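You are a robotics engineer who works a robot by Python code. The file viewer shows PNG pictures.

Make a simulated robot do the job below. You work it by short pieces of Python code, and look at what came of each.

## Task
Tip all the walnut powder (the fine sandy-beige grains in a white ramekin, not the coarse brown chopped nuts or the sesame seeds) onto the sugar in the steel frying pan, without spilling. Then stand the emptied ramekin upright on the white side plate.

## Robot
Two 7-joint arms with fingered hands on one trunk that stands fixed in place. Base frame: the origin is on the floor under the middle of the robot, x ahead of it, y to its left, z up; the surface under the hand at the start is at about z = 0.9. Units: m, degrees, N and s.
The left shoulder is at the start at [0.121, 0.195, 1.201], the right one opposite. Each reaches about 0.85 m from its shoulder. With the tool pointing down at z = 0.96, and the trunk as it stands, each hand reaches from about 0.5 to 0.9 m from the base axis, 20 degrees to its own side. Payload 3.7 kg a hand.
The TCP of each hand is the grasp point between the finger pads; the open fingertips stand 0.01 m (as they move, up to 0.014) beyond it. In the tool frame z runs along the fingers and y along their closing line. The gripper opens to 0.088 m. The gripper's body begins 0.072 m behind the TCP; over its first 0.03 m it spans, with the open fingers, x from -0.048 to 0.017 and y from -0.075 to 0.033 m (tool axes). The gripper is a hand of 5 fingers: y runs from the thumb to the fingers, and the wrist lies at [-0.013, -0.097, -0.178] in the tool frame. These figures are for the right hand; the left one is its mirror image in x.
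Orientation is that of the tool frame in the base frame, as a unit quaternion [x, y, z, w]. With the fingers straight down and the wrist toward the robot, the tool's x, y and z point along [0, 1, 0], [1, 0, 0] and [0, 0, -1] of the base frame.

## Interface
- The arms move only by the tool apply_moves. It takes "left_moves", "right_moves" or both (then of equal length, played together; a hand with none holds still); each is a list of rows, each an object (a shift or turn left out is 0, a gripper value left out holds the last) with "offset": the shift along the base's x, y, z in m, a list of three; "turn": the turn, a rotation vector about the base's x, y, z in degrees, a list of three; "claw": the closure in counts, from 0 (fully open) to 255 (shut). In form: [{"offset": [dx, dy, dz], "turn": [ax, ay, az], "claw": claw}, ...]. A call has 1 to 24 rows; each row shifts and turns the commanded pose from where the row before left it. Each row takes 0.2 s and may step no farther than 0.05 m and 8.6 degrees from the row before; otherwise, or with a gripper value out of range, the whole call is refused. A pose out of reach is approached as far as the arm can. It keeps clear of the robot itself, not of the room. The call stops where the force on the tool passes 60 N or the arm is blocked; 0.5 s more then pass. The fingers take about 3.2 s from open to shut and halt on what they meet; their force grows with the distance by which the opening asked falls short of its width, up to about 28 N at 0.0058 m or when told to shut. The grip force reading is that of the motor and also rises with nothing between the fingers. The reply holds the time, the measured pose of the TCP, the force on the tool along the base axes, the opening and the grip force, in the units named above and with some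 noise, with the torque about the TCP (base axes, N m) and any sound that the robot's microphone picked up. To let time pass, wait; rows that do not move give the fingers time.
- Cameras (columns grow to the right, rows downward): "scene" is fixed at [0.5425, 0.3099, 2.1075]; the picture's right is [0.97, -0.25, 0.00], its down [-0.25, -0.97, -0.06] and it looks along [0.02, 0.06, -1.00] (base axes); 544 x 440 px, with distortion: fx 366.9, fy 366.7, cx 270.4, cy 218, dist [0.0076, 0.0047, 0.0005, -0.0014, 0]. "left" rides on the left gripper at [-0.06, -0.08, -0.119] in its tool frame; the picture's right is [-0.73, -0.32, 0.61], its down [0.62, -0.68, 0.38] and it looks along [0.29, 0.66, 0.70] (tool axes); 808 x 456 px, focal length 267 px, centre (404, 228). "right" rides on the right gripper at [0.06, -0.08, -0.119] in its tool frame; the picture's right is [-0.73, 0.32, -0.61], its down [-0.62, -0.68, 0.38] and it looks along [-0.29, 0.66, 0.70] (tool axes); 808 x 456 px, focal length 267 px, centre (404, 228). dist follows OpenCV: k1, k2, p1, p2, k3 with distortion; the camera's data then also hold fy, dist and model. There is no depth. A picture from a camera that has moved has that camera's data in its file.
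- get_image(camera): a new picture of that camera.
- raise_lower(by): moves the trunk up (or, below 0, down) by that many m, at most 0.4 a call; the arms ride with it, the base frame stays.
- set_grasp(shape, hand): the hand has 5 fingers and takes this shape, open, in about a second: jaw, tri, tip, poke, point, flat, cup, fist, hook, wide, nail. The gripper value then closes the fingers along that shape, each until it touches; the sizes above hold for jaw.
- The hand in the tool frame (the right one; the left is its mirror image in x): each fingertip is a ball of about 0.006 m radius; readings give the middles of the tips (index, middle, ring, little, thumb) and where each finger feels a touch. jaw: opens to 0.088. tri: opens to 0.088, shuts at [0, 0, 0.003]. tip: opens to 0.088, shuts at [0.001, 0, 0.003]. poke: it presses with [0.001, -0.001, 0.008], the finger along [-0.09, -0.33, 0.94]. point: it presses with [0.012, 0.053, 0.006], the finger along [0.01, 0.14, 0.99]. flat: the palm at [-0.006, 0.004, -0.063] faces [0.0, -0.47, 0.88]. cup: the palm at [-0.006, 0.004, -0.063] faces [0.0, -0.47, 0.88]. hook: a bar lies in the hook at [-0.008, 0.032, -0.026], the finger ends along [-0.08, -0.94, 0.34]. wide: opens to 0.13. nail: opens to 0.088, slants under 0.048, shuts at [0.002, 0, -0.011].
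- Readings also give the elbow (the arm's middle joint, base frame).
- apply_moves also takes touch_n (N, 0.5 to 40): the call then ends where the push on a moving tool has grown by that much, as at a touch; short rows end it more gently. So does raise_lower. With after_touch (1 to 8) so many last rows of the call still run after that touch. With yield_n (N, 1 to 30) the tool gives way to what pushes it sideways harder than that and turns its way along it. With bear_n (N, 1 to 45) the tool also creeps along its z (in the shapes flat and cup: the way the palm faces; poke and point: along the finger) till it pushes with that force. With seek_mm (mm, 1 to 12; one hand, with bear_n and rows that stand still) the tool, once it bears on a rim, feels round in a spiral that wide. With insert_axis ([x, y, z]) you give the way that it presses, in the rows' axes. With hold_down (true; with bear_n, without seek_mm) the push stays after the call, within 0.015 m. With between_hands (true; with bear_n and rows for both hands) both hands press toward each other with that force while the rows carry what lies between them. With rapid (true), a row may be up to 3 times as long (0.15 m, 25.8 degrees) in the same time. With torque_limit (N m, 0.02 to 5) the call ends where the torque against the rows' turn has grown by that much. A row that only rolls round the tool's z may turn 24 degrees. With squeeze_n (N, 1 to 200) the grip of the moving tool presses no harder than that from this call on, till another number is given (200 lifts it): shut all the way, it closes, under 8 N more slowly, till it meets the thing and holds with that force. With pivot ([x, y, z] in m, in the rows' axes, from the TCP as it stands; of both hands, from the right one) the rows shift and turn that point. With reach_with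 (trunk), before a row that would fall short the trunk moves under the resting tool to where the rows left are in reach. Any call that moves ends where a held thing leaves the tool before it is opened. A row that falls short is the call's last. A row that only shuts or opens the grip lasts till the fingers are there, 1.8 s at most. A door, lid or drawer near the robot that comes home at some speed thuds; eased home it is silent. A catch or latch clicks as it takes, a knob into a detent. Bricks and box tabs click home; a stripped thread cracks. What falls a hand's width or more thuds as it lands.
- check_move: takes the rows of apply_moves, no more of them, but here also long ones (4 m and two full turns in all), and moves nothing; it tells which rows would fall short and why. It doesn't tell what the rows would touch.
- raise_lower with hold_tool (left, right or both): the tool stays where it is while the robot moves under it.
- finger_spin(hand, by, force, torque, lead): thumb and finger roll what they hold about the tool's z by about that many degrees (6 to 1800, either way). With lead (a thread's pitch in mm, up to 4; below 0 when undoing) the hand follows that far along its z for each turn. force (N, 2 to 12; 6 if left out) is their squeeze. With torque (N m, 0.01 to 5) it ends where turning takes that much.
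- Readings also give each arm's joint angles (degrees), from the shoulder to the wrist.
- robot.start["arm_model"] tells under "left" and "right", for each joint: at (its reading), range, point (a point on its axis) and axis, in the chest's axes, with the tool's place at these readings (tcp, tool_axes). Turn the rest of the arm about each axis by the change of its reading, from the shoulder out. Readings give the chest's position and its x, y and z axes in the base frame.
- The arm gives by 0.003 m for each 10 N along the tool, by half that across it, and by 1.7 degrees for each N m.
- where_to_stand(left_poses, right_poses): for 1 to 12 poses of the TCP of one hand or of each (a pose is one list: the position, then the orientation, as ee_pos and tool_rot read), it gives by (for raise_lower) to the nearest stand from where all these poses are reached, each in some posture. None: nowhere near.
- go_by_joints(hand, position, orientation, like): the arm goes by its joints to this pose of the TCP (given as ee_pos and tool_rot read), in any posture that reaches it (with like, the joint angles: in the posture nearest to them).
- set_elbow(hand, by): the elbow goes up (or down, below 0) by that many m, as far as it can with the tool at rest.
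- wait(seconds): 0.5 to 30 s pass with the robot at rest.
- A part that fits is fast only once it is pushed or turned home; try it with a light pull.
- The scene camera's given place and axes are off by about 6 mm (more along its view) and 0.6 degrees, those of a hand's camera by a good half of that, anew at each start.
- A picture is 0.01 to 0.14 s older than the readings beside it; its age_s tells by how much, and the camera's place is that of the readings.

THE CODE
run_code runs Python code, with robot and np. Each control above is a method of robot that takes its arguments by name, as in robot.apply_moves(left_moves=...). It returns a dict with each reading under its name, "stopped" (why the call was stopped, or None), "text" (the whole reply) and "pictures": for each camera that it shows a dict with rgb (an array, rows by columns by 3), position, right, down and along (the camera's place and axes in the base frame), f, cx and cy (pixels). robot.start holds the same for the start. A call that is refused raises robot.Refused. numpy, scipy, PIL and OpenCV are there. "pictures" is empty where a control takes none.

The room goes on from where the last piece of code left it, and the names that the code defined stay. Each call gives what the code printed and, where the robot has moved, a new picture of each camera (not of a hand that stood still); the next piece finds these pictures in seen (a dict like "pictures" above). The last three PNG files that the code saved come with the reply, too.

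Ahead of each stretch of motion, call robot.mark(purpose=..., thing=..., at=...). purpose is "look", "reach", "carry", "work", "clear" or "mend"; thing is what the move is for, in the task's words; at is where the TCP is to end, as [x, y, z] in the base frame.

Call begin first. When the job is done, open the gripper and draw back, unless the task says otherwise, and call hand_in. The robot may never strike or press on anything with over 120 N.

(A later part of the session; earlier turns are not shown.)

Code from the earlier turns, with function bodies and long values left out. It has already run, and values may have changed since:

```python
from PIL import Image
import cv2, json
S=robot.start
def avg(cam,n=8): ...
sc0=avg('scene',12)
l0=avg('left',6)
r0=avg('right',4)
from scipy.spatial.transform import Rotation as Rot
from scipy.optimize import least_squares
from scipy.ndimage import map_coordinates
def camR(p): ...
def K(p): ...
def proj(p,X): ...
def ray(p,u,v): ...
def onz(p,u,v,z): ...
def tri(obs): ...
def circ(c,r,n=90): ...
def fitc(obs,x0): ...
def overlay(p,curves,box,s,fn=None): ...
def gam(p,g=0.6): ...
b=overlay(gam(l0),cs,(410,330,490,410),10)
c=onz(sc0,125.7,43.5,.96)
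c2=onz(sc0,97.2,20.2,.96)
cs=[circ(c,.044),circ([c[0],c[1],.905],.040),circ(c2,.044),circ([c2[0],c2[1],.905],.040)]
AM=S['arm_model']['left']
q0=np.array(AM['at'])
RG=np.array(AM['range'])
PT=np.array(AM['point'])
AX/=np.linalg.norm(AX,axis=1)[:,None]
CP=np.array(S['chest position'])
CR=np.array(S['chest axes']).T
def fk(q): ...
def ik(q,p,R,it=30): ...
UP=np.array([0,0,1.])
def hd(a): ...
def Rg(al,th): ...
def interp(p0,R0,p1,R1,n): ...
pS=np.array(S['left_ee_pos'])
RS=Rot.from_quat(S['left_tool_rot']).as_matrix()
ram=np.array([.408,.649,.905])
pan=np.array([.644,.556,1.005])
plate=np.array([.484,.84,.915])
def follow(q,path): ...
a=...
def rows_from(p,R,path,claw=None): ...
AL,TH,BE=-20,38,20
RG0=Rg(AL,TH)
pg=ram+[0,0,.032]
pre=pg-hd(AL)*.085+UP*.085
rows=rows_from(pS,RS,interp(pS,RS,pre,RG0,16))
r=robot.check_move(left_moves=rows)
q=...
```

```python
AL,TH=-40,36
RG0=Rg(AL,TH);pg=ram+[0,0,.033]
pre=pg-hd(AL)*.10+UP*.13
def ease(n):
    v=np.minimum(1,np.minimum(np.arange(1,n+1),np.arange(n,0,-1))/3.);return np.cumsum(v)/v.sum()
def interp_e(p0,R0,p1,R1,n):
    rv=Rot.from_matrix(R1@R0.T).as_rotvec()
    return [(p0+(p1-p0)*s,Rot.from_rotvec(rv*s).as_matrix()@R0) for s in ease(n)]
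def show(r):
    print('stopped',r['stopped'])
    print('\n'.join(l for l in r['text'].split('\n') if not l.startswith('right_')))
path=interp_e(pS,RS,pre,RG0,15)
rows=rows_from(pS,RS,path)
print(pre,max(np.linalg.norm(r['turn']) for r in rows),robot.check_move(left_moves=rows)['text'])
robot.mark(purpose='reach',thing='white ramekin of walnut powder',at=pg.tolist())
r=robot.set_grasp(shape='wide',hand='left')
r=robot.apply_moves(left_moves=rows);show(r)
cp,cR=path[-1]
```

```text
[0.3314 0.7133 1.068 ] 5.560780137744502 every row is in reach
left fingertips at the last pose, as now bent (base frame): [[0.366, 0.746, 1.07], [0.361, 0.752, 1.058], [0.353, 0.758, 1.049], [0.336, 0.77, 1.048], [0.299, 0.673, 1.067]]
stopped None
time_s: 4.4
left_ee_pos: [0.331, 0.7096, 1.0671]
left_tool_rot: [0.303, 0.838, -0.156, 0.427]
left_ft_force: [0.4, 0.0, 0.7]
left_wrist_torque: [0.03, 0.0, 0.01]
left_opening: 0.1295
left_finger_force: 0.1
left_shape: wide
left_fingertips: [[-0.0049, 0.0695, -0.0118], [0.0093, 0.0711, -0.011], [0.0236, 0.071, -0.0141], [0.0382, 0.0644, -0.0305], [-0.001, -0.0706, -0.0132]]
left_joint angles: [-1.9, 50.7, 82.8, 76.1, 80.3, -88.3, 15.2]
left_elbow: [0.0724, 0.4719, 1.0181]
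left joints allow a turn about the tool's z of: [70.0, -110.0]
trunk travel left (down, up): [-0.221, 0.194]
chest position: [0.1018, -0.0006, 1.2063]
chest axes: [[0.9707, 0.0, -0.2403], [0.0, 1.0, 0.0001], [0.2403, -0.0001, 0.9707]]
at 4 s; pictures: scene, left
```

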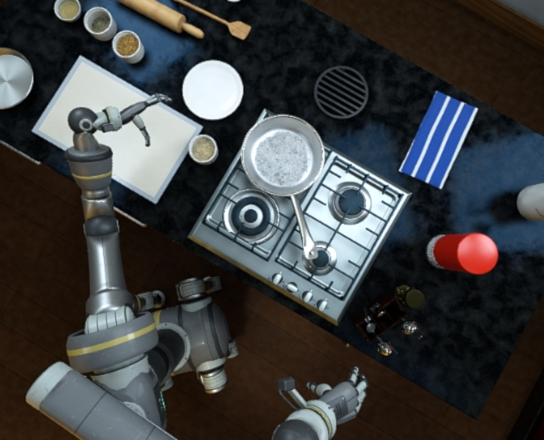

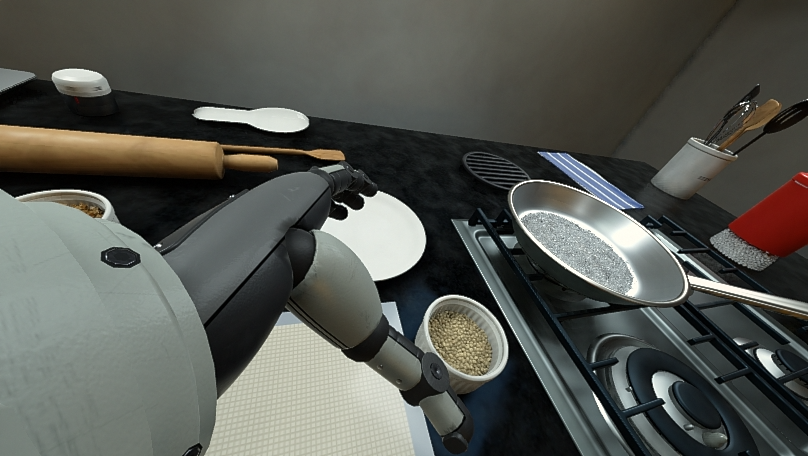

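```python
l1=avg('left',6);sc1=avg('scene',6)
print(l1['position'])
cs=[circ([.408,.649,.956],.044),circ([.408,.649,.905],.040)]
a=overlay(l1,[],(400,280,530,410),7);b=overlay(gam(l1),cs,(400,280,530,410),7)
Image.fromarray(np.hstack([a,b])).save('a.png')
overlay(l1,[circ([.6444,.5564,1.007],.1258),circ([.4836,.8405,.928],.1)],(310,150,720,340),4,'b.png');
overlay(sc1,[],(40,60,240,340),5,'c.png');
```

```text
[0.2309 0.6904 1.1834]
at 4 s; pictures: a.png, b.png, c.png
```

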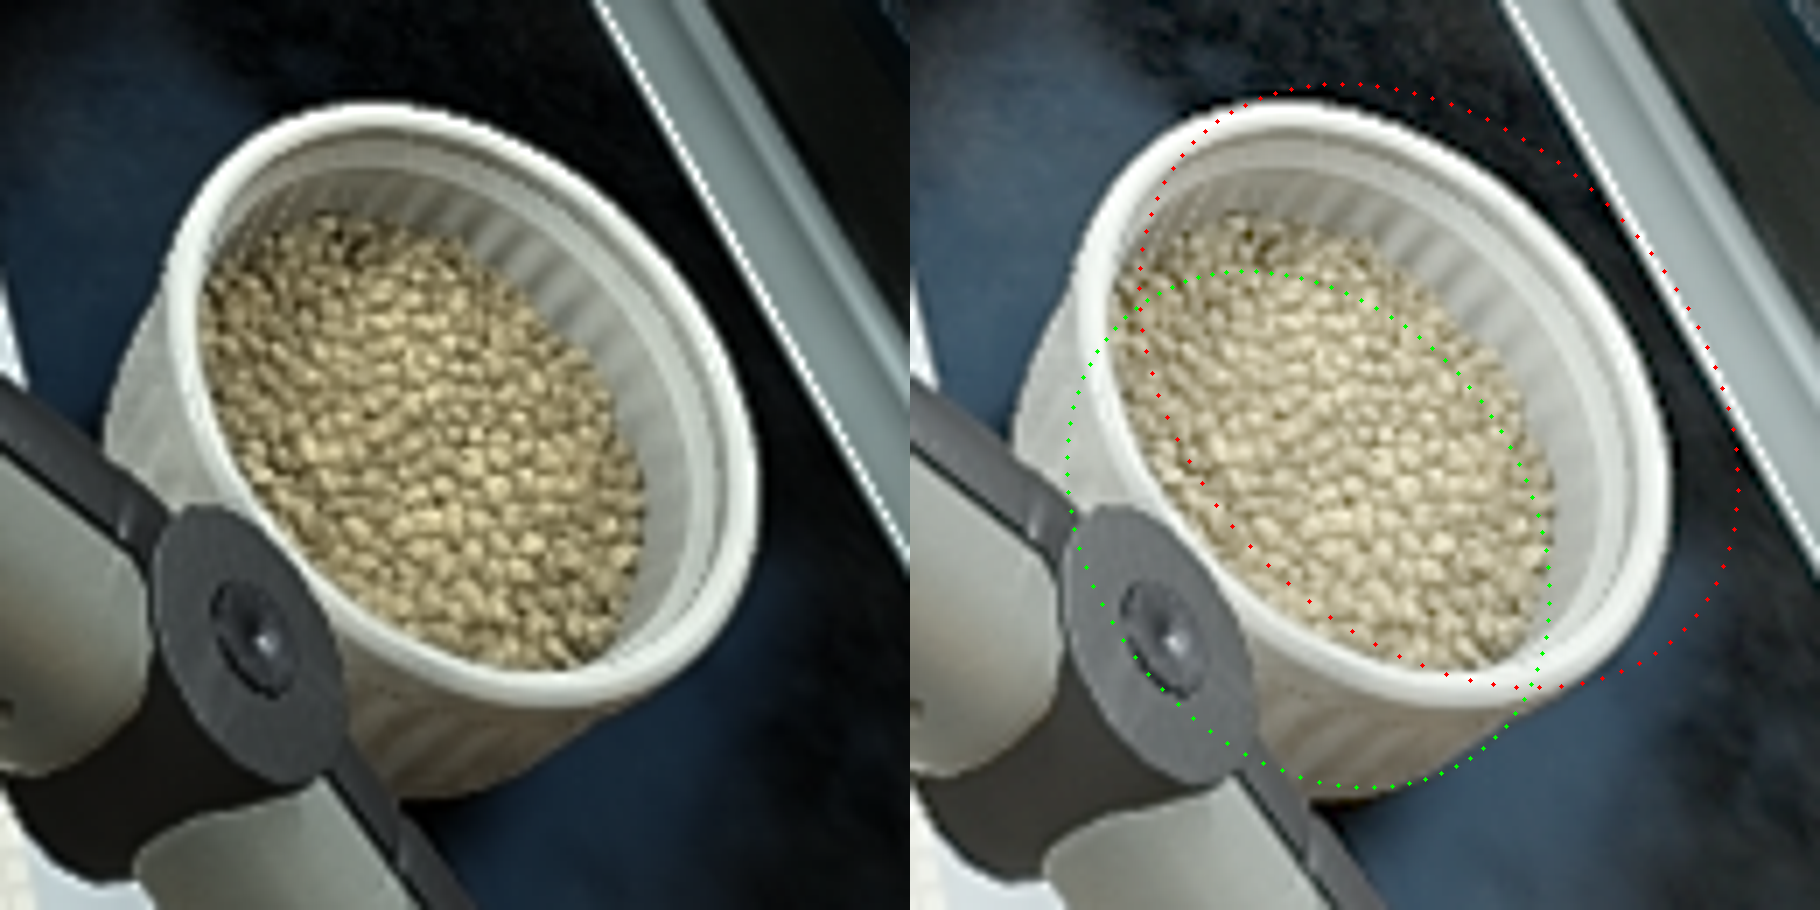

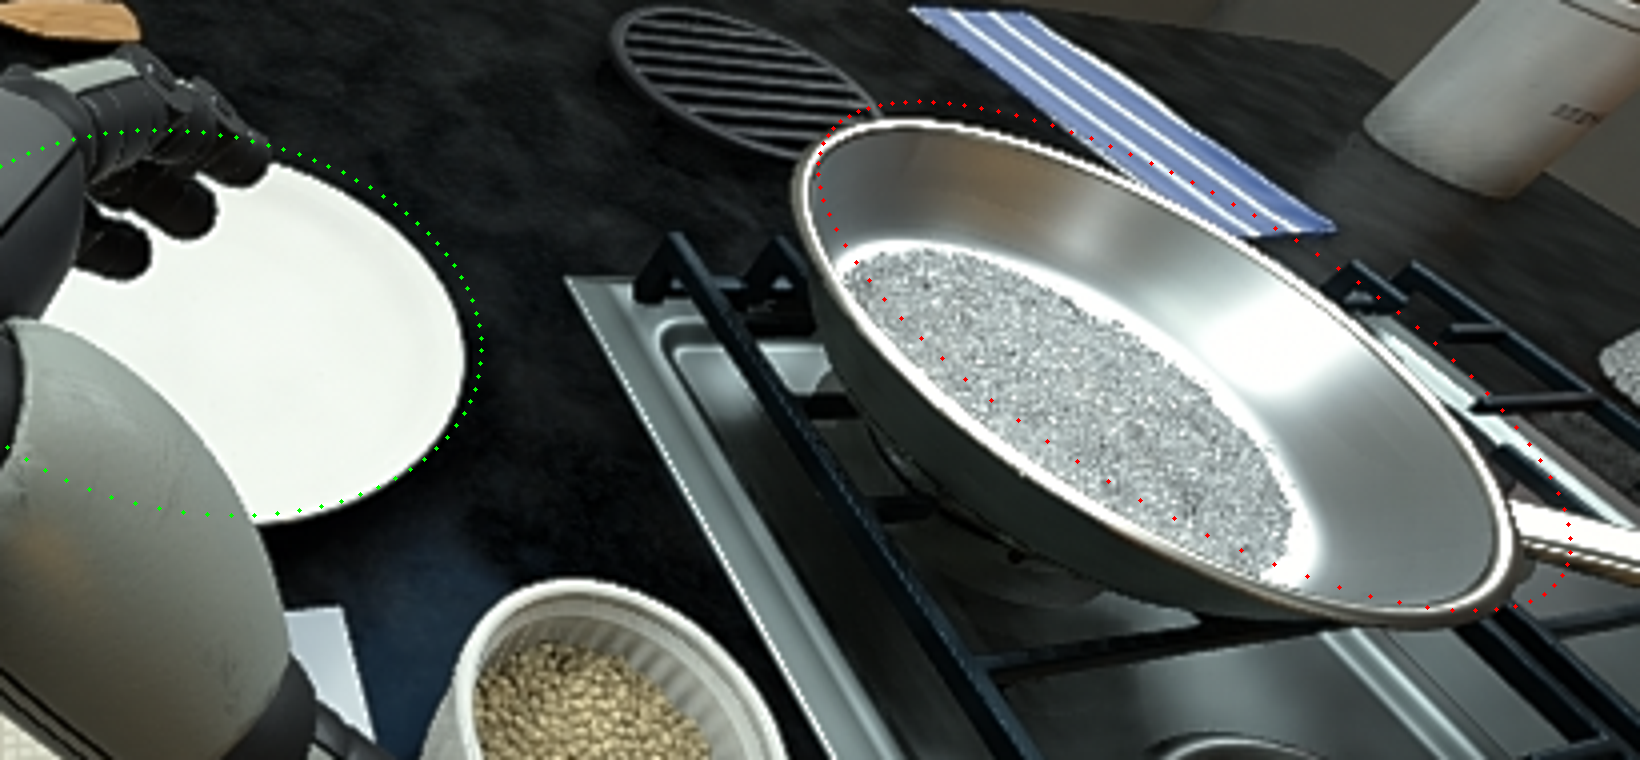

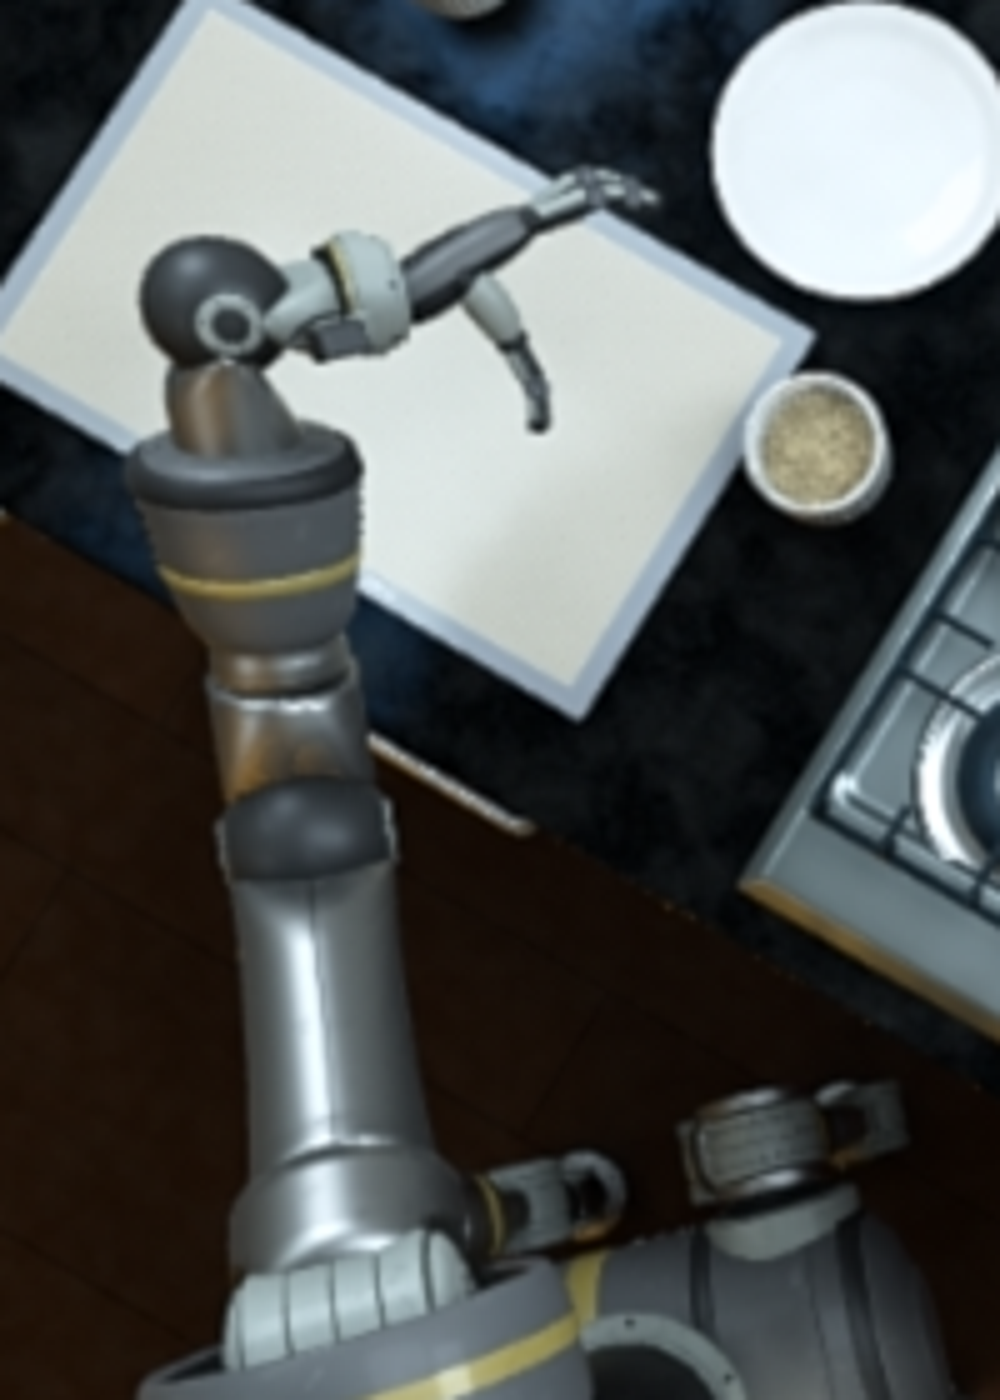

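```python
def edgefit(p,c,r,angs,span=4,sign=-1):
    g=p['rgb'].astype(float).mean(2);pts=[]
    for t in np.radians(angs):
        e=np.array([np.cos(t),np.sin(t),0]);tt=np.array([-e[1],e[0],0])
        a,b,o=proj(p,[c+e*r,c+e*r+tt*1e-3,c+e*(r+1e-3)]);tn=(b-a)/np.linalg.norm(b-a);n=np.array([tn[1],-tn[0]]);n*=np.sign(n@(o-a))
        s=np.arange(-span,span+.01,.1);v=map_coordinates(g,[a[1]+s*n[1],a[0]+s*n[0]],order=3)
        dv=sign*np.gradient(v);i=dv.argmax()
        if dv[i]>4 and 3<i<len(s)-4:pts.append(tuple(a+s[i]*n))
    return pts
rim_l1=[(400+u/7-.5,280+v/7-.5) for u,v in [(380,101),(500,130),(620,210),(720,335),(762,480),(735,605),(665,680),(550,708),(420,675),(166,310),(200,195),(280,124),(185,420)]]
rim_l0=[(400+u/10-.5,320+v/10-.5) for u,v in [(450,210),(570,270),(640,370),(670,500),(645,650),(570,745),(470,782),(350,740),(270,640),(228,540)]]
rim_s=edgefit(sc1,np.array([.408,.649,.956]),.045,range(0,360,15),2)
f4=lambda L:[(310+u/4-.5,150+v/4-.5) for u,v in L]
pan_l1=f4([(900,117),(1050,148),(1250,238),(1400,350),(1500,470),(1522,550),(1490,610),(1420,624),(1300,602),(792,190),(825,137)])
pan_l0=[(320+u/4-.5,160+v/4-.5) for u,v in [(470,82),(620,230),(360,532),(219,360),(560,400),(570,115),(330,135),(470,490)]]
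pan_s=[(u/3-.5,v/3-.5) for u,v in [(850,342),(974,465),(850,590),(724,465),(938,378),(762,553),(762,378)]]
pl_l1=f4([(280,163),(370,207),(440,280),(466,360),(440,445),(360,502),(265,523)])
pl_l0=edgefit(l0,np.array([.4836,.8405,.928]),.1,range(60,290,15),3)
pl_s=edgefit(sc1,np.array([.4836,.8405,.928]),.1,range(0,360,20),3)
PTS=[[('s',202.9,126.3),('l0',418.9,381.2),('l1',*f4([(342,607)])[0])],
 [('s',564/3-.5,713/3-.5),('l0',651,370)],
 [('s',1325/3-.5,568/3-.5),('l0',430,101),('r0',281,85),('l1',*f4([(1337,230)])[0])],
 [('s',935/3-.5,760/3-.5),('l0',537,109),('r0',118,188)],
 [('s',793/3-.5,324/3-.5),('l1',*f4([(565,277)])[0])],
 [('s',1308/3-.5,271/3-.5),('l0',360.5,156.5),('l1',*f4([(910,8)])[0])]]
def rq(q):return Rot.from_quat(q).as_matrix()
def adj(p,x):
    q=dict(p);R=camR(p);q['position']=p['position']+x[:3]@R
    R2=Rot.from_rotvec(x[3:]).as_matrix()@R;q['right'],q['down'],q['along']=R2;return q
CIR=[{'s':rim_s,'l0':rim_l0,'l1':rim_l1},{'s':pan_s,'l0':pan_l0,'l1':pan_l1},{'s':pl_s,'l0':pl_l0,'l1':pl_l1}]
p1=np.array(r['left_ee_pos']);R1=rq(r['left_tool_rot']);ft=np.array(r['left_fingertips'])
KN=[('s',p1+R1@ft[4],(40+538/5-.5,60+422/5-.5)),('s',p1+R1@ft[0],(40+650/5-.5,60+197/5-.5))]
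def cams(x): return {'s':adj(sc1,x[0:6]),'l0':adj(adj(l0,x[6:12]),x[18:24]),'l1':adj(adj(l1,x[6:12]),x[24:30]),'r0':adj(r0,x[12:18])}
def cres(p,c,pts):
    o=[]
    for u,v in pts:
        X=onz(p,u,v,c[2]);e=X-c[:3];e/=np.linalg.norm(e);tt=np.array([-e[1],e[0],0])
        a,b=proj(p,[c[:3]+e*c[3],c[:3]+e*c[3]+tt*1e-3]);tn=(b-a)/np.linalg.norm(b-a)
        o.append(tn[0]*(v-a[1])-tn[1]*(u-a[0]))
    return o
sig=np.r_[[.004,.004,.008],[.007]*3,[.0022]*3,[.004]*3,[.0022]*3,[.004]*3,([.001]*3+[.002]*3)*2]
def res(x,v=False):
    C=cams(x);o=list(x[:30]/sig)
    for i,ob in enumerate(CIR):
        for k,pts in ob.items():
            e=cres(C[k],x[30+4*i:34+4*i],pts);o+=list(np.array(e)/1.0)
            if v:print(i,k,np.round(e,1))
    for j,ob in enumerate(PTS):
        for k,u,vv in ob:
            e=proj(C[k],x[42+3*j:45+3*j])[0]-[u,vv];o+=list(e/.8)
            if v:print('pt',j,k,e.round(1))
    for k,X,uv in KN:
        e=proj(C[k],X)[0]-uv;o+=list(e/1.)
        if v:print('kn',e)
    return o
C0=cams(np.zeros(30))
x0=np.r_[np.zeros(30),[.408,.649,.956,.045],[.644,.556,1.007,.126],[.484,.84,.928,.1],np.concatenate([tri([(C0[k],u,v) for k,u,v in ob])[0] for ob in PTS])]
s=least_squares(res,x0,loss='soft_l1',x_scale=.01);X=s.x;res(X,True)
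print(X[:30].reshape(-1,6));print(X[30:42].reshape(-1,4));print(X[42:].reshape(-1,3))
```

```text
0 s [ 0.  -0.1  0.1  0.   0.2 -0.   0.1 -0.2  0.1 -0.4 -0.1  0.3  0.1  0.2  0.1 -0.1  0.   0.1 -0.  -0.1 -0.2  0.3]
0 l0 [-0.2 -0.2 -0.   0.1  0.3  0.2  0.2 -0.2 -0.6  0.2]
0 l1 [ 0.4 -0.  -0.3  0.1  0.2 -0.1  0.1 -0.  -0.4  0.2 -0.  -0.  -0. ]
1 s [ 0.1 -0.2  0.3  0.3  0.2 -0.  -0.1]
1 l0 [-0.7  0.6  1.3 -0.4 -1.8  0.4  0.  -1.3]
1 l1 [-0.1 -0.2  1.3  1.1  0.4 -1.1 -0.   0.3  0.2  0.7 -0.9]
2 s [-0.2 -0.  -0.1 -0.3  0.2 -0.2 -0.1 -0.1 -0.3 -0.3 -0.1 -0.   0.1 -0.2  0.1  0.2 -0.   0.1]
2 l0 [ 0.3  0.3  0.2  0.1 -0.   0.1  0.   0.1 -0.   0.1  0.  -0.1  0.1  0.1]
2 l1 [ 0.2  0.  -0.6 -0.4  0.8  0.3 -0.5]
pt 0 s [-0.4 -0.2]
pt 0 l0 [ 0.  -0.2]
pt 0 l1 [-0.  0.]
pt 1 s [-0.   0.1]
pt 1 l0 [-0.  0.]
pt 2 s [ 0.6 -0.4]
pt 2 l0 [0.3 0.2]
pt 2 r0 [-0.4  0.3]
pt 2 l1 [ 0.3 -0.2]
pt 3 s [-1.4 -0.5]
pt 3 l0 [ 0.1 -0.1]
pt 3 r0 [ 0.2 -0.1]
pt 4 s [0.  0.2]
pt 4 l1 [-0.1 -0.1]
pt 5 s [0.3 0.5]
pt 5 l0 [-0.8  0.9]
pt 5 l1 [0.2 0.1]
kn [0.4352 0.0675]
kn [0.9169 1.8179]
[[ 0.0002  0.0005  0.0014  0.001  -0.0048 -0.0015]
 [ 0.0014  0.0001  0.0002 -0.0004 -0.0043  0.0001]
 [ 0.0003  0.      0.0015  0.0013 -0.0003  0.0011]
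 [ 0.     -0.0001  0.0004 -0.0002  0.      0.0003]
 [ 0.0002  0.0001 -0.0003  0.0001 -0.0008 -0.0003]]
[[0.4104 0.6511 0.9431 0.0455]
 [0.6504 0.5555 0.9965 0.1277]
 [0.4867 0.8417 0.9189 0.1007]]
[[0.4238 0.7363 0.8988]
 [0.2869 0.388  0.8945]
 [1.1424 0.3358 0.8994]
 [0.6494 0.2485 1.0442]
 [0.6381 0.7467 0.8996]
 [1.2145 0.661  0.9005]]
at 4 s; pictures: none, as the robot has not moved
```

```python
XS,XL=X[:6].copy(),X[6:12].copy()
ram=np.array([.4104,.6511,.899]);pan=np.array([.650,.5555,.998]);plate=np.array([.4867,.8417,.919]);HR=.047
overlay(gam(adj(l1,XL)),[circ(ram+[0,0,.044],.045),circ(ram+[0,0,.003],.040)],(400,280,530,410),7,'a.png')
def spheres(q):
    p,R,P,A=fk(q);w=P[5];f=(P[4]-w)/np.linalg.norm(P[4]-w)
    L=[('elbow',P[3],.052),('wrist',w,.042),('cam',p+R@[-.06,-.08,-.119]-R@np.array([.29,.66,.70])*.012,.024)]
    L+=[('fore%d'%i,w+f*d,rr) for i,(d,rr) in enumerate([(.06,.04),(.11,.066),(.15,.06),(.2,.046),(.25,.046)])]
    ax=R@np.array([0,.6,.8])
    L+=[('cuff',w+ax*.08,.036),('palm',w+ax*.125,.04),('kn_i',p+R@[-.01,.035,-.055],.012),('kn_l',p+R@[.038,.03,-.06],.012)]
    L+=[('tip%d'%i,p+R@np.array(t),.007) for i,t in enumerate([[-.005,.049,.002],[.009,.049,.003],[.023,.047,0],[.036,.035,-.012],[0,-.049,.001]])]
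    return L
def d_counter(c):
    e=(.632-c[0]-c[1])/2**.5;return np.hypot(max(e,0),c[2]-.9)
def d_pan(c): return np.hypot(np.hypot(*(c[:2]-pan[:2]))-.125,c[2]-pan[2])-.003
def d_handle(c):
    a=np.array([.648,.43,.995]);b=np.array([.649,.23,1.055]);t=np.clip((c-a)@(b-a)/((b-a)@(b-a)),0,1);return np.linalg.norm(c-a-t*(b-a))-.015
def d_stove(c):
    v=c[:2]-[.287,.388];u=v@hd(-45)[:2];w=v@hd(45)[:2]
    return np.linalg.norm([max(.02-u,0),max(.08-w,0),max(c[2]-.95,0)])
def clear(q,fs):
    return [(f.__name__[2:],)+min((round(float(f(c)-rr),3),n) for n,c,rr in spheres(q) if not(f is d_counter and n[:3] in('tip','kn_'))) for f in fs]
qn=np.array(r['left_joint angles']);print(fk(qn)[0])
for al,th,be in [(-40,36,0),(-45,40,0),(-40,40,0),(-50,38,0)]:
    R=Rg(al,th);pg=ram+[0,0,.031]+hd(al)*.004
    q,m=follow(qn,interp(p1,R1,pg,R,10));print(al,th,be,'grasp',q.round(),fk(q)[2][3],clear(q,[d_counter]))
    d=hd(al-be);a=np.cross(UP,d);lip0=ram+d*.044+[0,0,HR]
    q,m=follow(q,interp(pg,R,pg+pan-d*.02+[0,0,.07]-lip0,R,10))
    for tau in range(0,141,10):
        lip=pan-d*.02+[0,0,np.interp(tau,[0,40,100,140],[.07,.03,.03,.07])]
        T=Rot.from_rotvec(a*np.radians(tau)).as_matrix();p=lip+T@(pg-lip0)
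        q,e=ik(q,p,T@R)
        if tau%20==0:print('  ',tau,q.round(),round(e,4),clear(q,[d_pan,d_handle,d_stove]))
```

```text
[0.3297 0.7106 1.0678]
-40 36 0 grasp [  5.  35.  65.  82.  74. -73.  11.] [0.0958 0.4077 0.9456] [('counter', 0.005, 'fore4')]
   0 [ 32.  47.  34.  82.  59. -68.  37.] 0.0 [('pan', 0.032, 'tip3'), ('handle', 0.135, 'tip4'), ('stove', 0.073, 'tip3')]
   20 [ 34.  55.  22.  83.  50. -74.  41.] 0.0 [('pan', 0.033, 'tip3'), ('handle', 0.136, 'tip4'), ('stove', 0.077, 'tip2')]
   40 [ 45.  60.   3.  82.  41. -82.  42.] 0.0001 [('pan', 0.038, 'tip2'), ('handle', 0.133, 'tip4'), ('stove', 0.079, 'tip1')]
   60 [ 62.  59. -16.  78.  29. -94.  37.] 0.0 [('pan', 0.059, 'tip2'), ('handle', 0.131, 'tip4'), ('stove', 0.095, 'tip0')]
   80 [  74.   53.  -32.   71.   15. -102.   29.] 0.0 [('pan', 0.076, 'tip1'), ('handle', 0.114, 'cam'), ('stove', 0.104, 'tip0')]
   100 [  82.   46.  -45.   61.    3. -106.   21.] 0.0 [('pan', 0.086, 'tip0'), ('handle', 0.074, 'cam'), ('stove', 0.108, 'tip0')]
   120 [  88.   39.  -57.   48.   -7. -106.   12.] 0.0 [('pan', 0.065, 'cam'), ('handle', 0.051, 'cam'), ('stove', 0.11, 'cam')]
   140 [  91.   31.  -67.   33.  -16. -103.    4.] 0.0 [('pan', 0.036, 'cam'), ('handle', 0.027, 'cam'), ('stove', 0.078, 'cam')]
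-45 40 0 grasp [  5.  38.  63.  80.  75. -75.   7.] [0.0955 0.4216 0.9579] [('counter', 0.01, 'fore4')]
   0 [ 34.  51.  29.  76.  64. -69.  32.] 0.0 [('pan', 0.033, 'tip3'), ('handle', 0.14, 'tip4'), ('stove', 0.075, 'tip3')]
   20 [ 38.  58.  16.  78.  54. -74.  35.] 0.0 [('pan', 0.035, 'tip3'), ('handle', 0.142, 'tip4'), ('stove', 0.078, 'tip2')]
   40 [ 49.  62.  -2.  79.  43. -82.  36.] 0.0001 [('pan', 0.039, 'tip2'), ('handle', 0.138, 'tip4'), ('stove', 0.08, 'tip1')]
   60 [ 64.  59. -19.  77.  29. -92.  31.] 0.0 [('pan', 0.06, 'tip2'), ('handle', 0.136, 'tip4'), ('stove', 0.095, 'tip0')]
   80 [  74.   54.  -34.   72.   15. -100.   24.] 0.0 [('pan', 0.077, 'tip1'), ('handle', 0.106, 'cam'), ('stove', 0.103, 'tip0')]
   100 [  81.   47.  -46.   64.    2. -104.   17.] 0.0 [('pan', 0.08, 'cam'), ('handle', 0.062, 'cam'), ('stove', 0.108, 'tip0')]
   120 [  86.   41.  -58.   54.   -8. -105.    9.] 0.0 [('pan', 0.055, 'cam'), ('handle', 0.036, 'cam'), ('stove', 0.101, 'cam')]
   140 [  88.   36.  -68.   44.  -17. -104.    1.] 0.0 [('pan', 0.027, 'cam'), ('handle', 0.009, 'cam'), ('stove', 0.068, 'cam')]
-40 40 0 grasp [  4.  36.  64.  84.  71. -72.  12.] [0.0908 0.4111 0.949 ] [('counter', 0.009, 'fore4')]
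   0 [ 32.  49.  31.  82.  58. -69.  39.] 0.0 [('pan', 0.033, 'tip3'), ('handle', 0.135, 'tip4'), ('stove', 0.075, 'tip3')]
   20 [ 36.  57.  18.  83.  49. -75.  42.] 0.0 [('pan', 0.035, 'tip3'), ('handle', 0.136, 'tip4'), ('stove', 0.078, 'tip2')]
   40 [ 47.  61.  -1.  82.  39. -84.  42.] 0.0001 [('pan', 0.039, 'tip2'), ('handle', 0.133, 'tip4'), ('stove', 0.08, 'tip1')]
   60 [ 64.  58. -20.  77.  27. -95.  36.] 0.0 [('pan', 0.06, 'tip2'), ('handle', 0.131, 'tip4'), ('stove', 0.095, 'tip0')]
   80 [  76.   52.  -34.   69.   13. -103.   27.] 0.0 [('pan', 0.077, 'tip1'), ('handle', 0.106, 'cam'), ('stove', 0.103, 'tip0')]
   100 [  83.   45.  -47.   59.    1. -106.   19.] 0.0 [('pan', 0.08, 'cam'), ('handle', 0.065, 'cam'), ('stove', 0.108, 'tip0')]
   120 [  88.   38.  -59.   46.   -9. -106.   10.] 0.0 [('pan', 0.055, 'cam'), ('handle', 0.043, 'cam'), ('stove', 0.101, 'cam')]
   140 [  91.   30.  -69.   31.  -17. -103.    3.] 0.0001 [('pan', 0.027, 'cam'), ('handle', 0.019, 'cam'), ('stove', 0.068, 'cam')]
-50 38 0 grasp [  6.  41.  63.  74.  80. -79.   2.] [0.1036 0.4313 0.9665] [('counter', 0.012, 'fore4')]
   0 [ 38.  52.  27.  69.  70. -70.  24.] 0.0 [('pan', 0.033, 'tip3'), ('handle', 0.145, 'tip4'), ('stove', 0.074, 'tip3')]
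   20 [ 41.  58.  15.  73.  60. -73.  27.] 0.0 [('pan', 0.034, 'tip3'), ('handle', 0.147, 'tip4'), ('stove', 0.077, 'tip2')]
   40 [ 49.  61.  -1.  76.  48. -79.  29.] 0.0 [('pan', 0.039, 'tip2'), ('handle', 0.143, 'tip4'), ('stove', 0.08, 'tip1')]
   60 [ 62.  60. -17.  76.  33. -89.  27.] 0.0 [('pan', 0.059, 'tip2'), ('handle', 0.141, 'tip4'), ('stove', 0.095, 'tip0')]
   80 [ 72.  55. -31.  74.  18. -97.  21.] 0.0 [('pan', 0.077, 'tip1'), ('handle', 0.112, 'cam'), ('stove', 0.104, 'tip0')]
   100 [  78.   50.  -44.   68.    5. -101.   15.] 0.0 [('pan', 0.084, 'cam'), ('handle', 0.066, 'cam'), ('stove', 0.108, 'tip0')]
   120 [  83.   44.  -55.   62.   -7. -104.    7.] 0.0 [('pan', 0.06, 'cam'), ('handle', 0.035, 'cam'), ('stove', 0.106, 'cam')]
   140 [  85.   40.  -66.   54.  -17. -104.    0.] 0.0 [('pan', 0.031, 'cam'), ('handle', 0.006, 'cam'), ('stove', 0.073, 'cam')]
at 4 s; pictures: a.png
```

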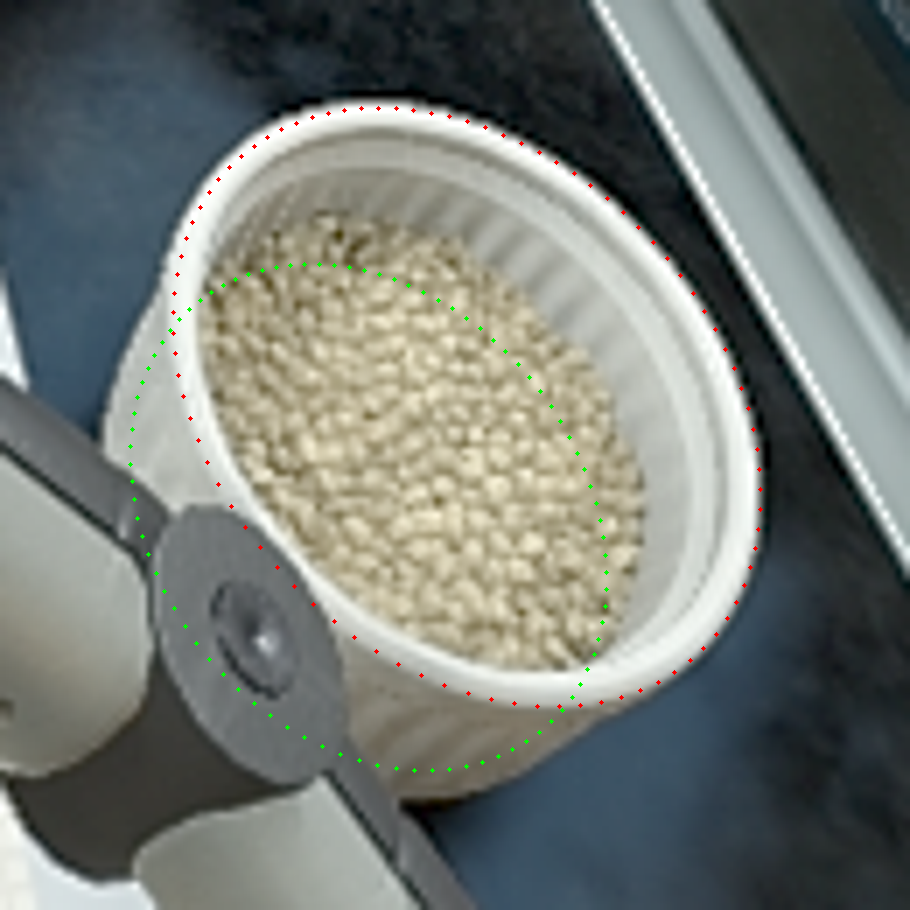

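```python
q,m=follow(q0,path);print('min-norm',q.round(),fk(q)[2][3],'real',qn,r['left_elbow'])
def elbow_up(q,by):
    p,R,P,A=fk(q);z=P[3][2]+by
    for _ in range(300):
        pp,RR,P,A=fk(q)
        if P[3][2]>=z:break
        J=np.vstack([np.cross(A,pp-P).T,A.T]);n=np.linalg.svd(J)[2][-1]
        n*=np.sign(fk(q+n)[2][3][2]-P[3][2]);q,_e=ik(q+n*.5,p,R)
    return q
pg=ram+[0,0,.032]+hd(AL)*.004
for by in(.04,.06,.08):
    q=elbow_up(qn,by);print(by,q.round(),fk(q)[2][3]);q,m=follow(q,interp(p1,R1,pg,RG0,10));print('   ',q.round(),fk(q)[2][3],clear(q,[d_counter]))
overlay(gam(adj(l1,XL)),[circ(ram+[0,0,.044],.0455),circ(ram+[0,0,.001],.044)],(400,280,530,410),7,'a.png');
```

```text
min-norm [ 13.  50.  84.  75.  68. -98.  12.] [0.1211 0.469  1.0111] real [ -1.9  50.7  82.8  76.1  80.3 -88.3  15.2] [0.0724, 0.4719, 1.0181]
0.04 [-25.  53.  81.  76.  99. -73.  15.] [0.0124 0.4773 1.0607]
    [-14.  44.  56.  82.  93. -54.  13.] [0.03   0.4427 0.9973] [('counter', 0.027, 'palm')]
0.06 [-33.  54.  81.  76. 106. -67.  14.] [-0.0037  0.4796  1.0801]
    [-22.  47.  54.  82. 101. -48.  12.] [0.0147 0.4557 1.0225] [('counter', 0.027, 'palm')]
0.08 [-41.  54.  81.  76. 113. -63.  12.] [-0.016   0.4818  1.1001]
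    [-29.  51.  52.  82. 110. -42.  10.] [0.0049 0.4673 1.0477] [('counter', 0.027, 'palm')]
at 4 s; pictures: a.png
```

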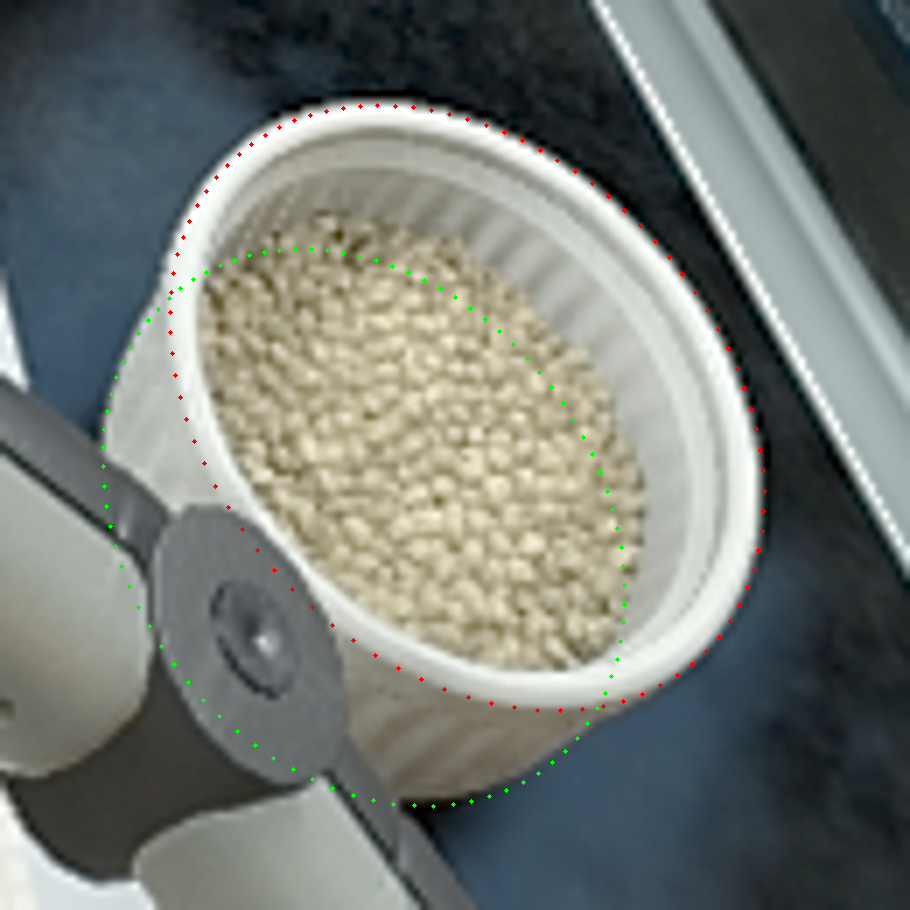

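```python
def pose(r):
    q=np.array(r['left_joint angles']);return np.array(r['left_ee_pos']),rq(r['left_tool_rot']),q
robot.mark(purpose='reach',thing='white ramekin of walnut powder',at=pg.tolist())
r=robot.set_elbow(hand='left',by=0.045);print(r['stopped'],r['left_elbow'],r['left_ee_pos'])
pm,Rm,qn=pose(r);cp=(pm+p1)/2;cR=RG0
w=pg-hd(AL)*.035+UP*.028
path=interp_e(cp,cR,w,RG0,7)
r=robot.apply_moves(left_moves=rows_from(cp,cR,path));show(r);cp,cR=path[-1];print(cp)
pm,Rm,qn=pose(r);l2=avg('left',4)
overlay(gam(adj(l2,XL)),[circ(ram+[0,0,.044],.0455),circ(ram+[0,0,.001],.044),pm+np.array(r['left_fingertips'])@Rm.T],(300,150,580,456),4,'a.png')
print(clear(qn,[d_counter]),np.degrees(Rot.from_matrix(Rm@RG0.T).as_rotvec()))
```

```text
None [0.0114, 0.4759, 1.0625] [0.3315, 0.711, 1.0676]
stopped None
time_s: 7.5
left_ee_pos: [0.3869, 0.6732, 0.9577]
left_tool_rot: [0.304, 0.837, -0.158, 0.426]
left_ft_force: [-0.3, 0.9, -0.3]
left_wrist_torque: [0.02, 0.04, 0.03]
left_opening: 0.1295
left_finger_force: 0.0
left_shape: wide
left_fingertips: [[-0.0049, 0.0695, -0.0118], [0.0093, 0.0711, -0.011], [0.0236, 0.071, -0.0141], [0.0382, 0.0644, -0.0305], [-0.001, -0.0706, -0.0132]]
left_joint angles: [-18.3, 46.2, 62.4, 80.0, 97.5, -58.4, 11.8]
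left_elbow: [0.022, 0.4556, 1.0148]
left joints allow a turn about the tool's z of: [70.0, -130.0]
trunk travel left (down, up): [-0.221, 0.194]
chest position: [0.1021, 0.0007, 1.2058]
chest axes: [[0.9702, 0.0, -0.2425], [0.0, 1.0, 0.0], [0.2425, 0.0, 0.9702]]
[0.3867 0.671  0.959 ]
[('counter', 0.056, 'palm')] [-0.2814  0.1538 -0.0825]
at 8 s; pictures: scene, left, a.png
```

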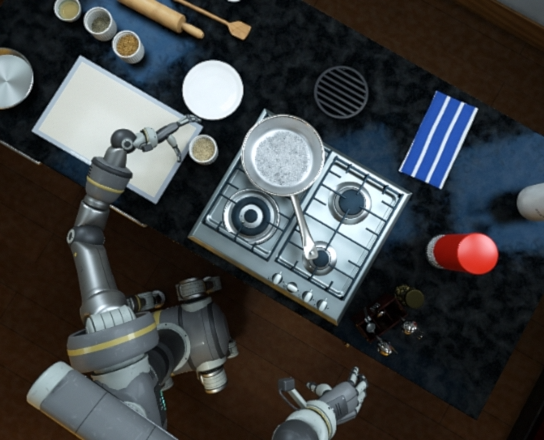

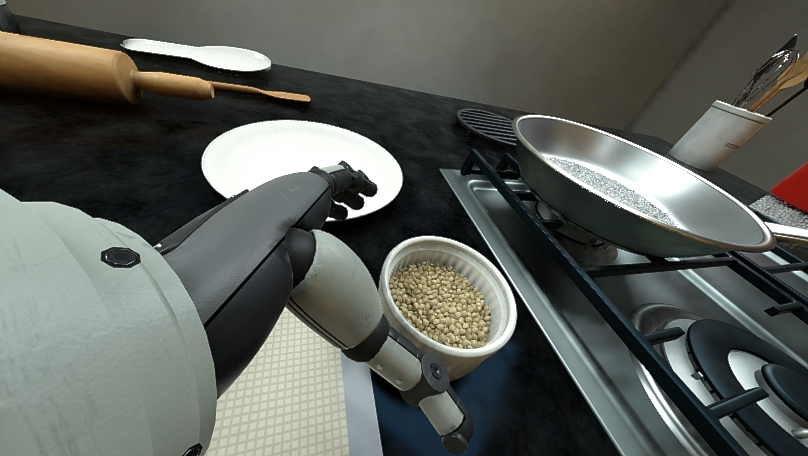

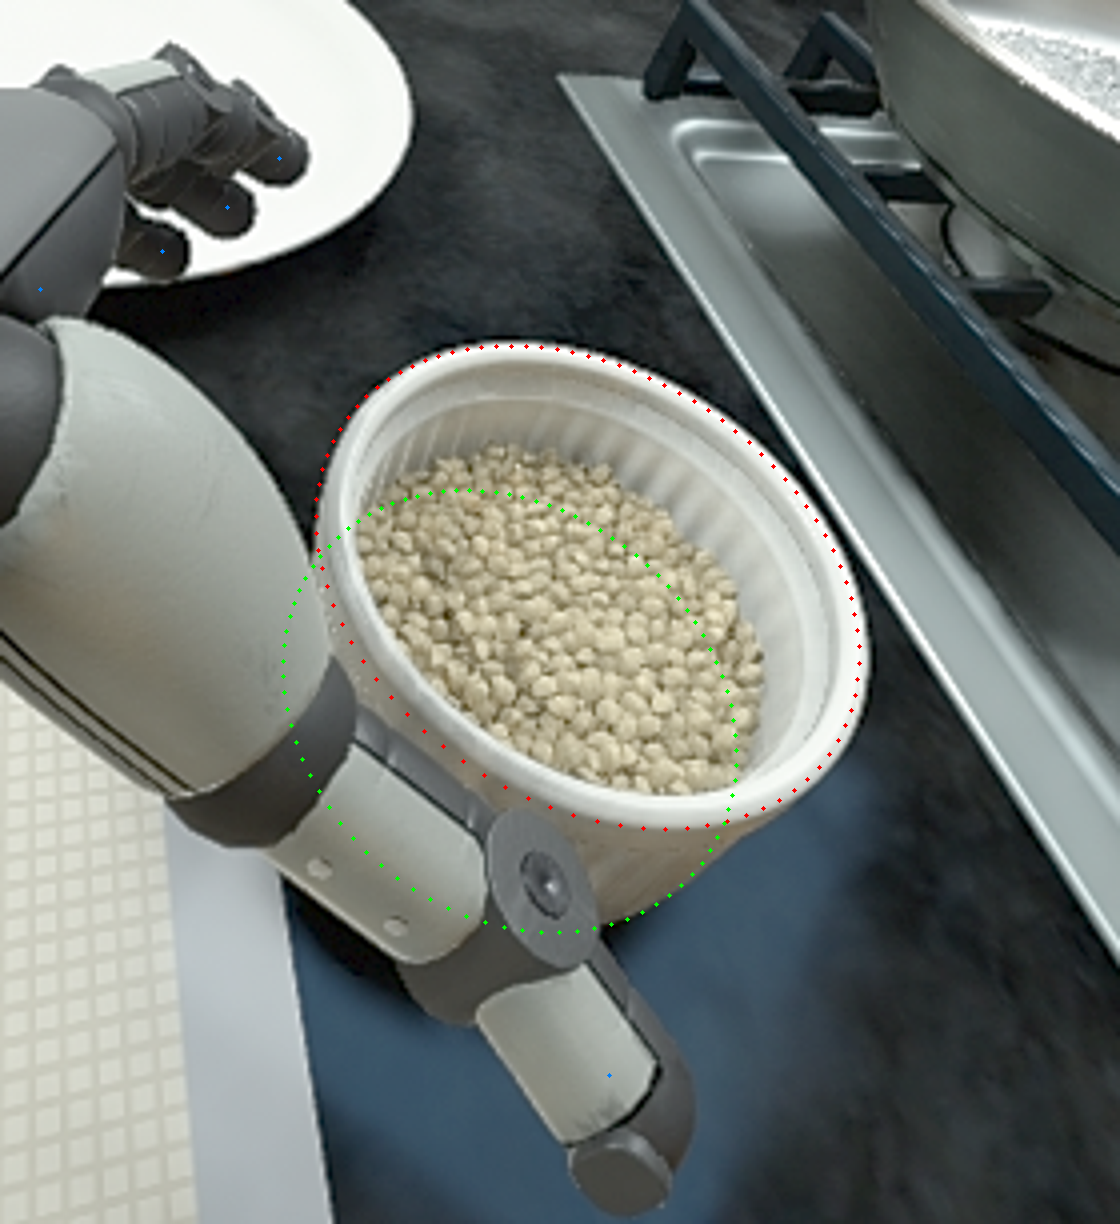

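```python
cp=(cp+pm)/2
pg=ram+[0,0,.0315]+hd(AL)*.005
path=interp_e(cp,cR,pg,RG0,4)
r=robot.apply_moves(left_moves=rows_from(cp,cR,path,[0,5,15,25]),touch_n=5);cp,cR=path[-1]
print(r['stopped'],r['left_ee_pos'],r['left_ft_force'],r['left_opening'],pg)
if not r['stopped']:
    r=robot.apply_moves(left_moves=[{'claw':255},{}],squeeze_n=16);show(r)
pm,Rm,qn=pose(r);l3=avg('left',4)
print(pm+np.array(r['left_fingertips'])@Rm.T-ram)
overlay(gam(adj(l3,XL)),[circ(ram+[0,0,.044],.0455),circ(ram+[0,0,.001],.044),pm+np.array(r['left_fingertips'])@Rm.T],(260,150,540,456),4,'a.png');
```

```text
None [0.4144, 0.649, 0.9314] [-0.6, 0.3, 1.0] 0.1184 [0.4142 0.6479 0.9305]
stopped None
time_s: 12.4
left_ee_pos: [0.4145, 0.6493, 0.9314]
left_tool_rot: [0.304, 0.837, -0.155, 0.427]
left_ft_force: [-0.8, 0.9, 0.0]
left_mean force: [-0.15, 0.23, 0.25]
left_wrist_torque: [0.06, -0.06, 0.03]
left_opening: 0.0941
left_finger_force: 15.9
left_shape: wide
left_fingertips: [[-0.0047, 0.0474, 0.0013], [0.0088, 0.0438, 0.0039], [0.0229, 0.0436, 0.0003], [0.0351, 0.0445, -0.0136], [-0.0006, -0.0545, -0.0018]]
left_touch: [[-0.0049, 0.0424, -0.015], [0.0096, 0.04, 0.0034], [0.0225, 0.0389, 0.0025], -, [0.0002, -0.0449, -0.0191]]
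left_joint angles: [-15.5, 44.3, 56.1, 82.7, 94.4, -53.4, 13.6]
left_elbow: [0.0303, 0.4449, 1.0011]
left joints allow a turn about the tool's z of: [70.0, -120.0]
trunk travel left (down, up): [-0.221, 0.194]
chest position: [0.1021, 0.0007, 1.2058]
chest axes: [[0.9702, 0.0, -0.2424], [0.0, 1.0, 0.0], [0.2424, 0.0, 0.9702]]
[[ 0.0374  0.0321  0.0354]
 [ 0.0307  0.0331  0.023 ]
 [ 0.022   0.0401  0.0137]
 [ 0.0084  0.0526  0.012 ]
 [-0.0317 -0.0429  0.0339]]
at 13 s; pictures: scene, left, a.png
```

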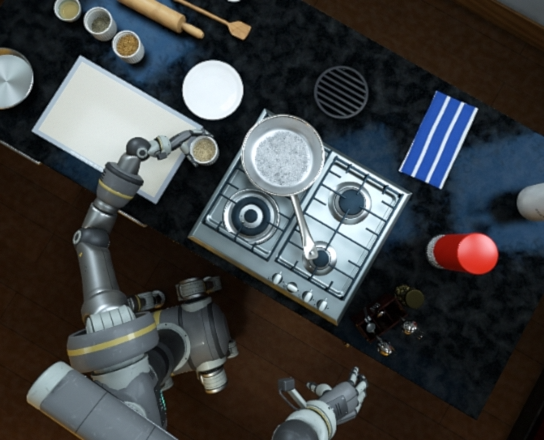

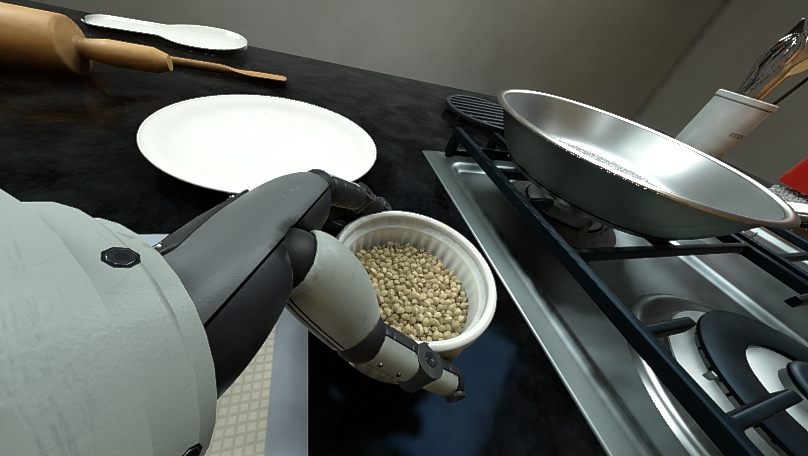

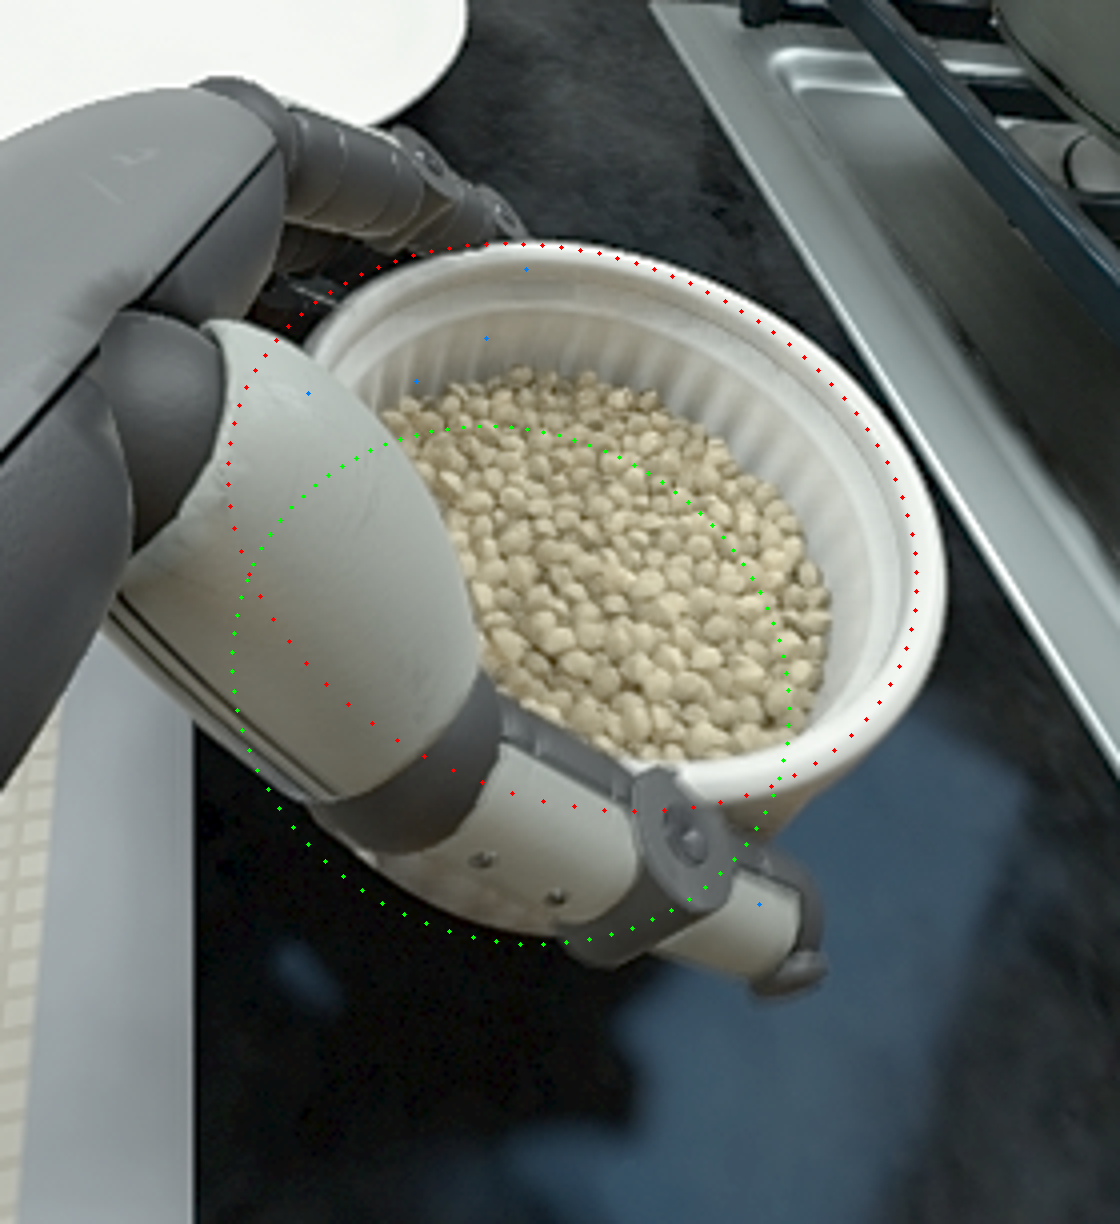

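```python
pgrasp,Rgrasp=pm.copy(),Rm.copy();cp=(cp+pm)/2
d=hd(AL);a=np.cross(UP,d)
over=pan-d*.065+[0,0,.045]
robot.mark(purpose='carry',thing='white ramekin of walnut powder',at=over.tolist())
path=[(cp+UP*z,cR) for z in(.003,.009,.018)]
r=robot.apply_moves(left_moves=rows_from(cp,cR,path));cp,cR=path[-1];show(r)
pm,Rm,qn=pose(r);l4=avg('left',4)
A=overlay(gam(l3),[],(290,170,520,430),4);B=overlay(gam(l4),[],(290,170,520,430),4)
Image.fromarray(np.hstack([A,B])).save('a.png')
```

```text
stopped None
time_s: 14.1
left_ee_pos: [0.4142, 0.6475, 0.9478]
left_tool_rot: [0.304, 0.838, -0.157, 0.426]
left_ft_force: [0.2, 0.3, -2.2]
left_wrist_torque: [0.0, -0.02, -0.01]
left_opening: 0.0856
left_finger_force: 15.9
left_shape: wide
left_fingertips: [[-0.0052, 0.0465, 0.0033], [0.0092, 0.041, 0.0034], [0.0227, 0.0407, 0.0011], [0.0355, 0.042, -0.0129], [-0.0011, -0.051, -0.0002]]
left_touch: [[-0.0074, 0.0402, -0.012], [0.0092, 0.0392, 0.0033], [0.0221, 0.0369, 0.0025], -, [-0.0008, -0.0466, -0.0119]]
left_joint angles: [-17.5, 45.5, 57.1, 84.5, 94.5, -53.4, 16.3]
left_elbow: [0.0249, 0.4475, 1.0109]
left joints allow a turn about the tool's z of: [80.0, -140.0]
trunk travel left (down, up): [-0.221, 0.194]
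chest position: [0.1014, -0.0001, 1.2075]
chest axes: [[0.9713, -0.0001, -0.2378], [0.0, 1.0, -0.0002], [0.2378, 0.0002, 0.9713]]
at 15 s; pictures: scene, left, a.png
```

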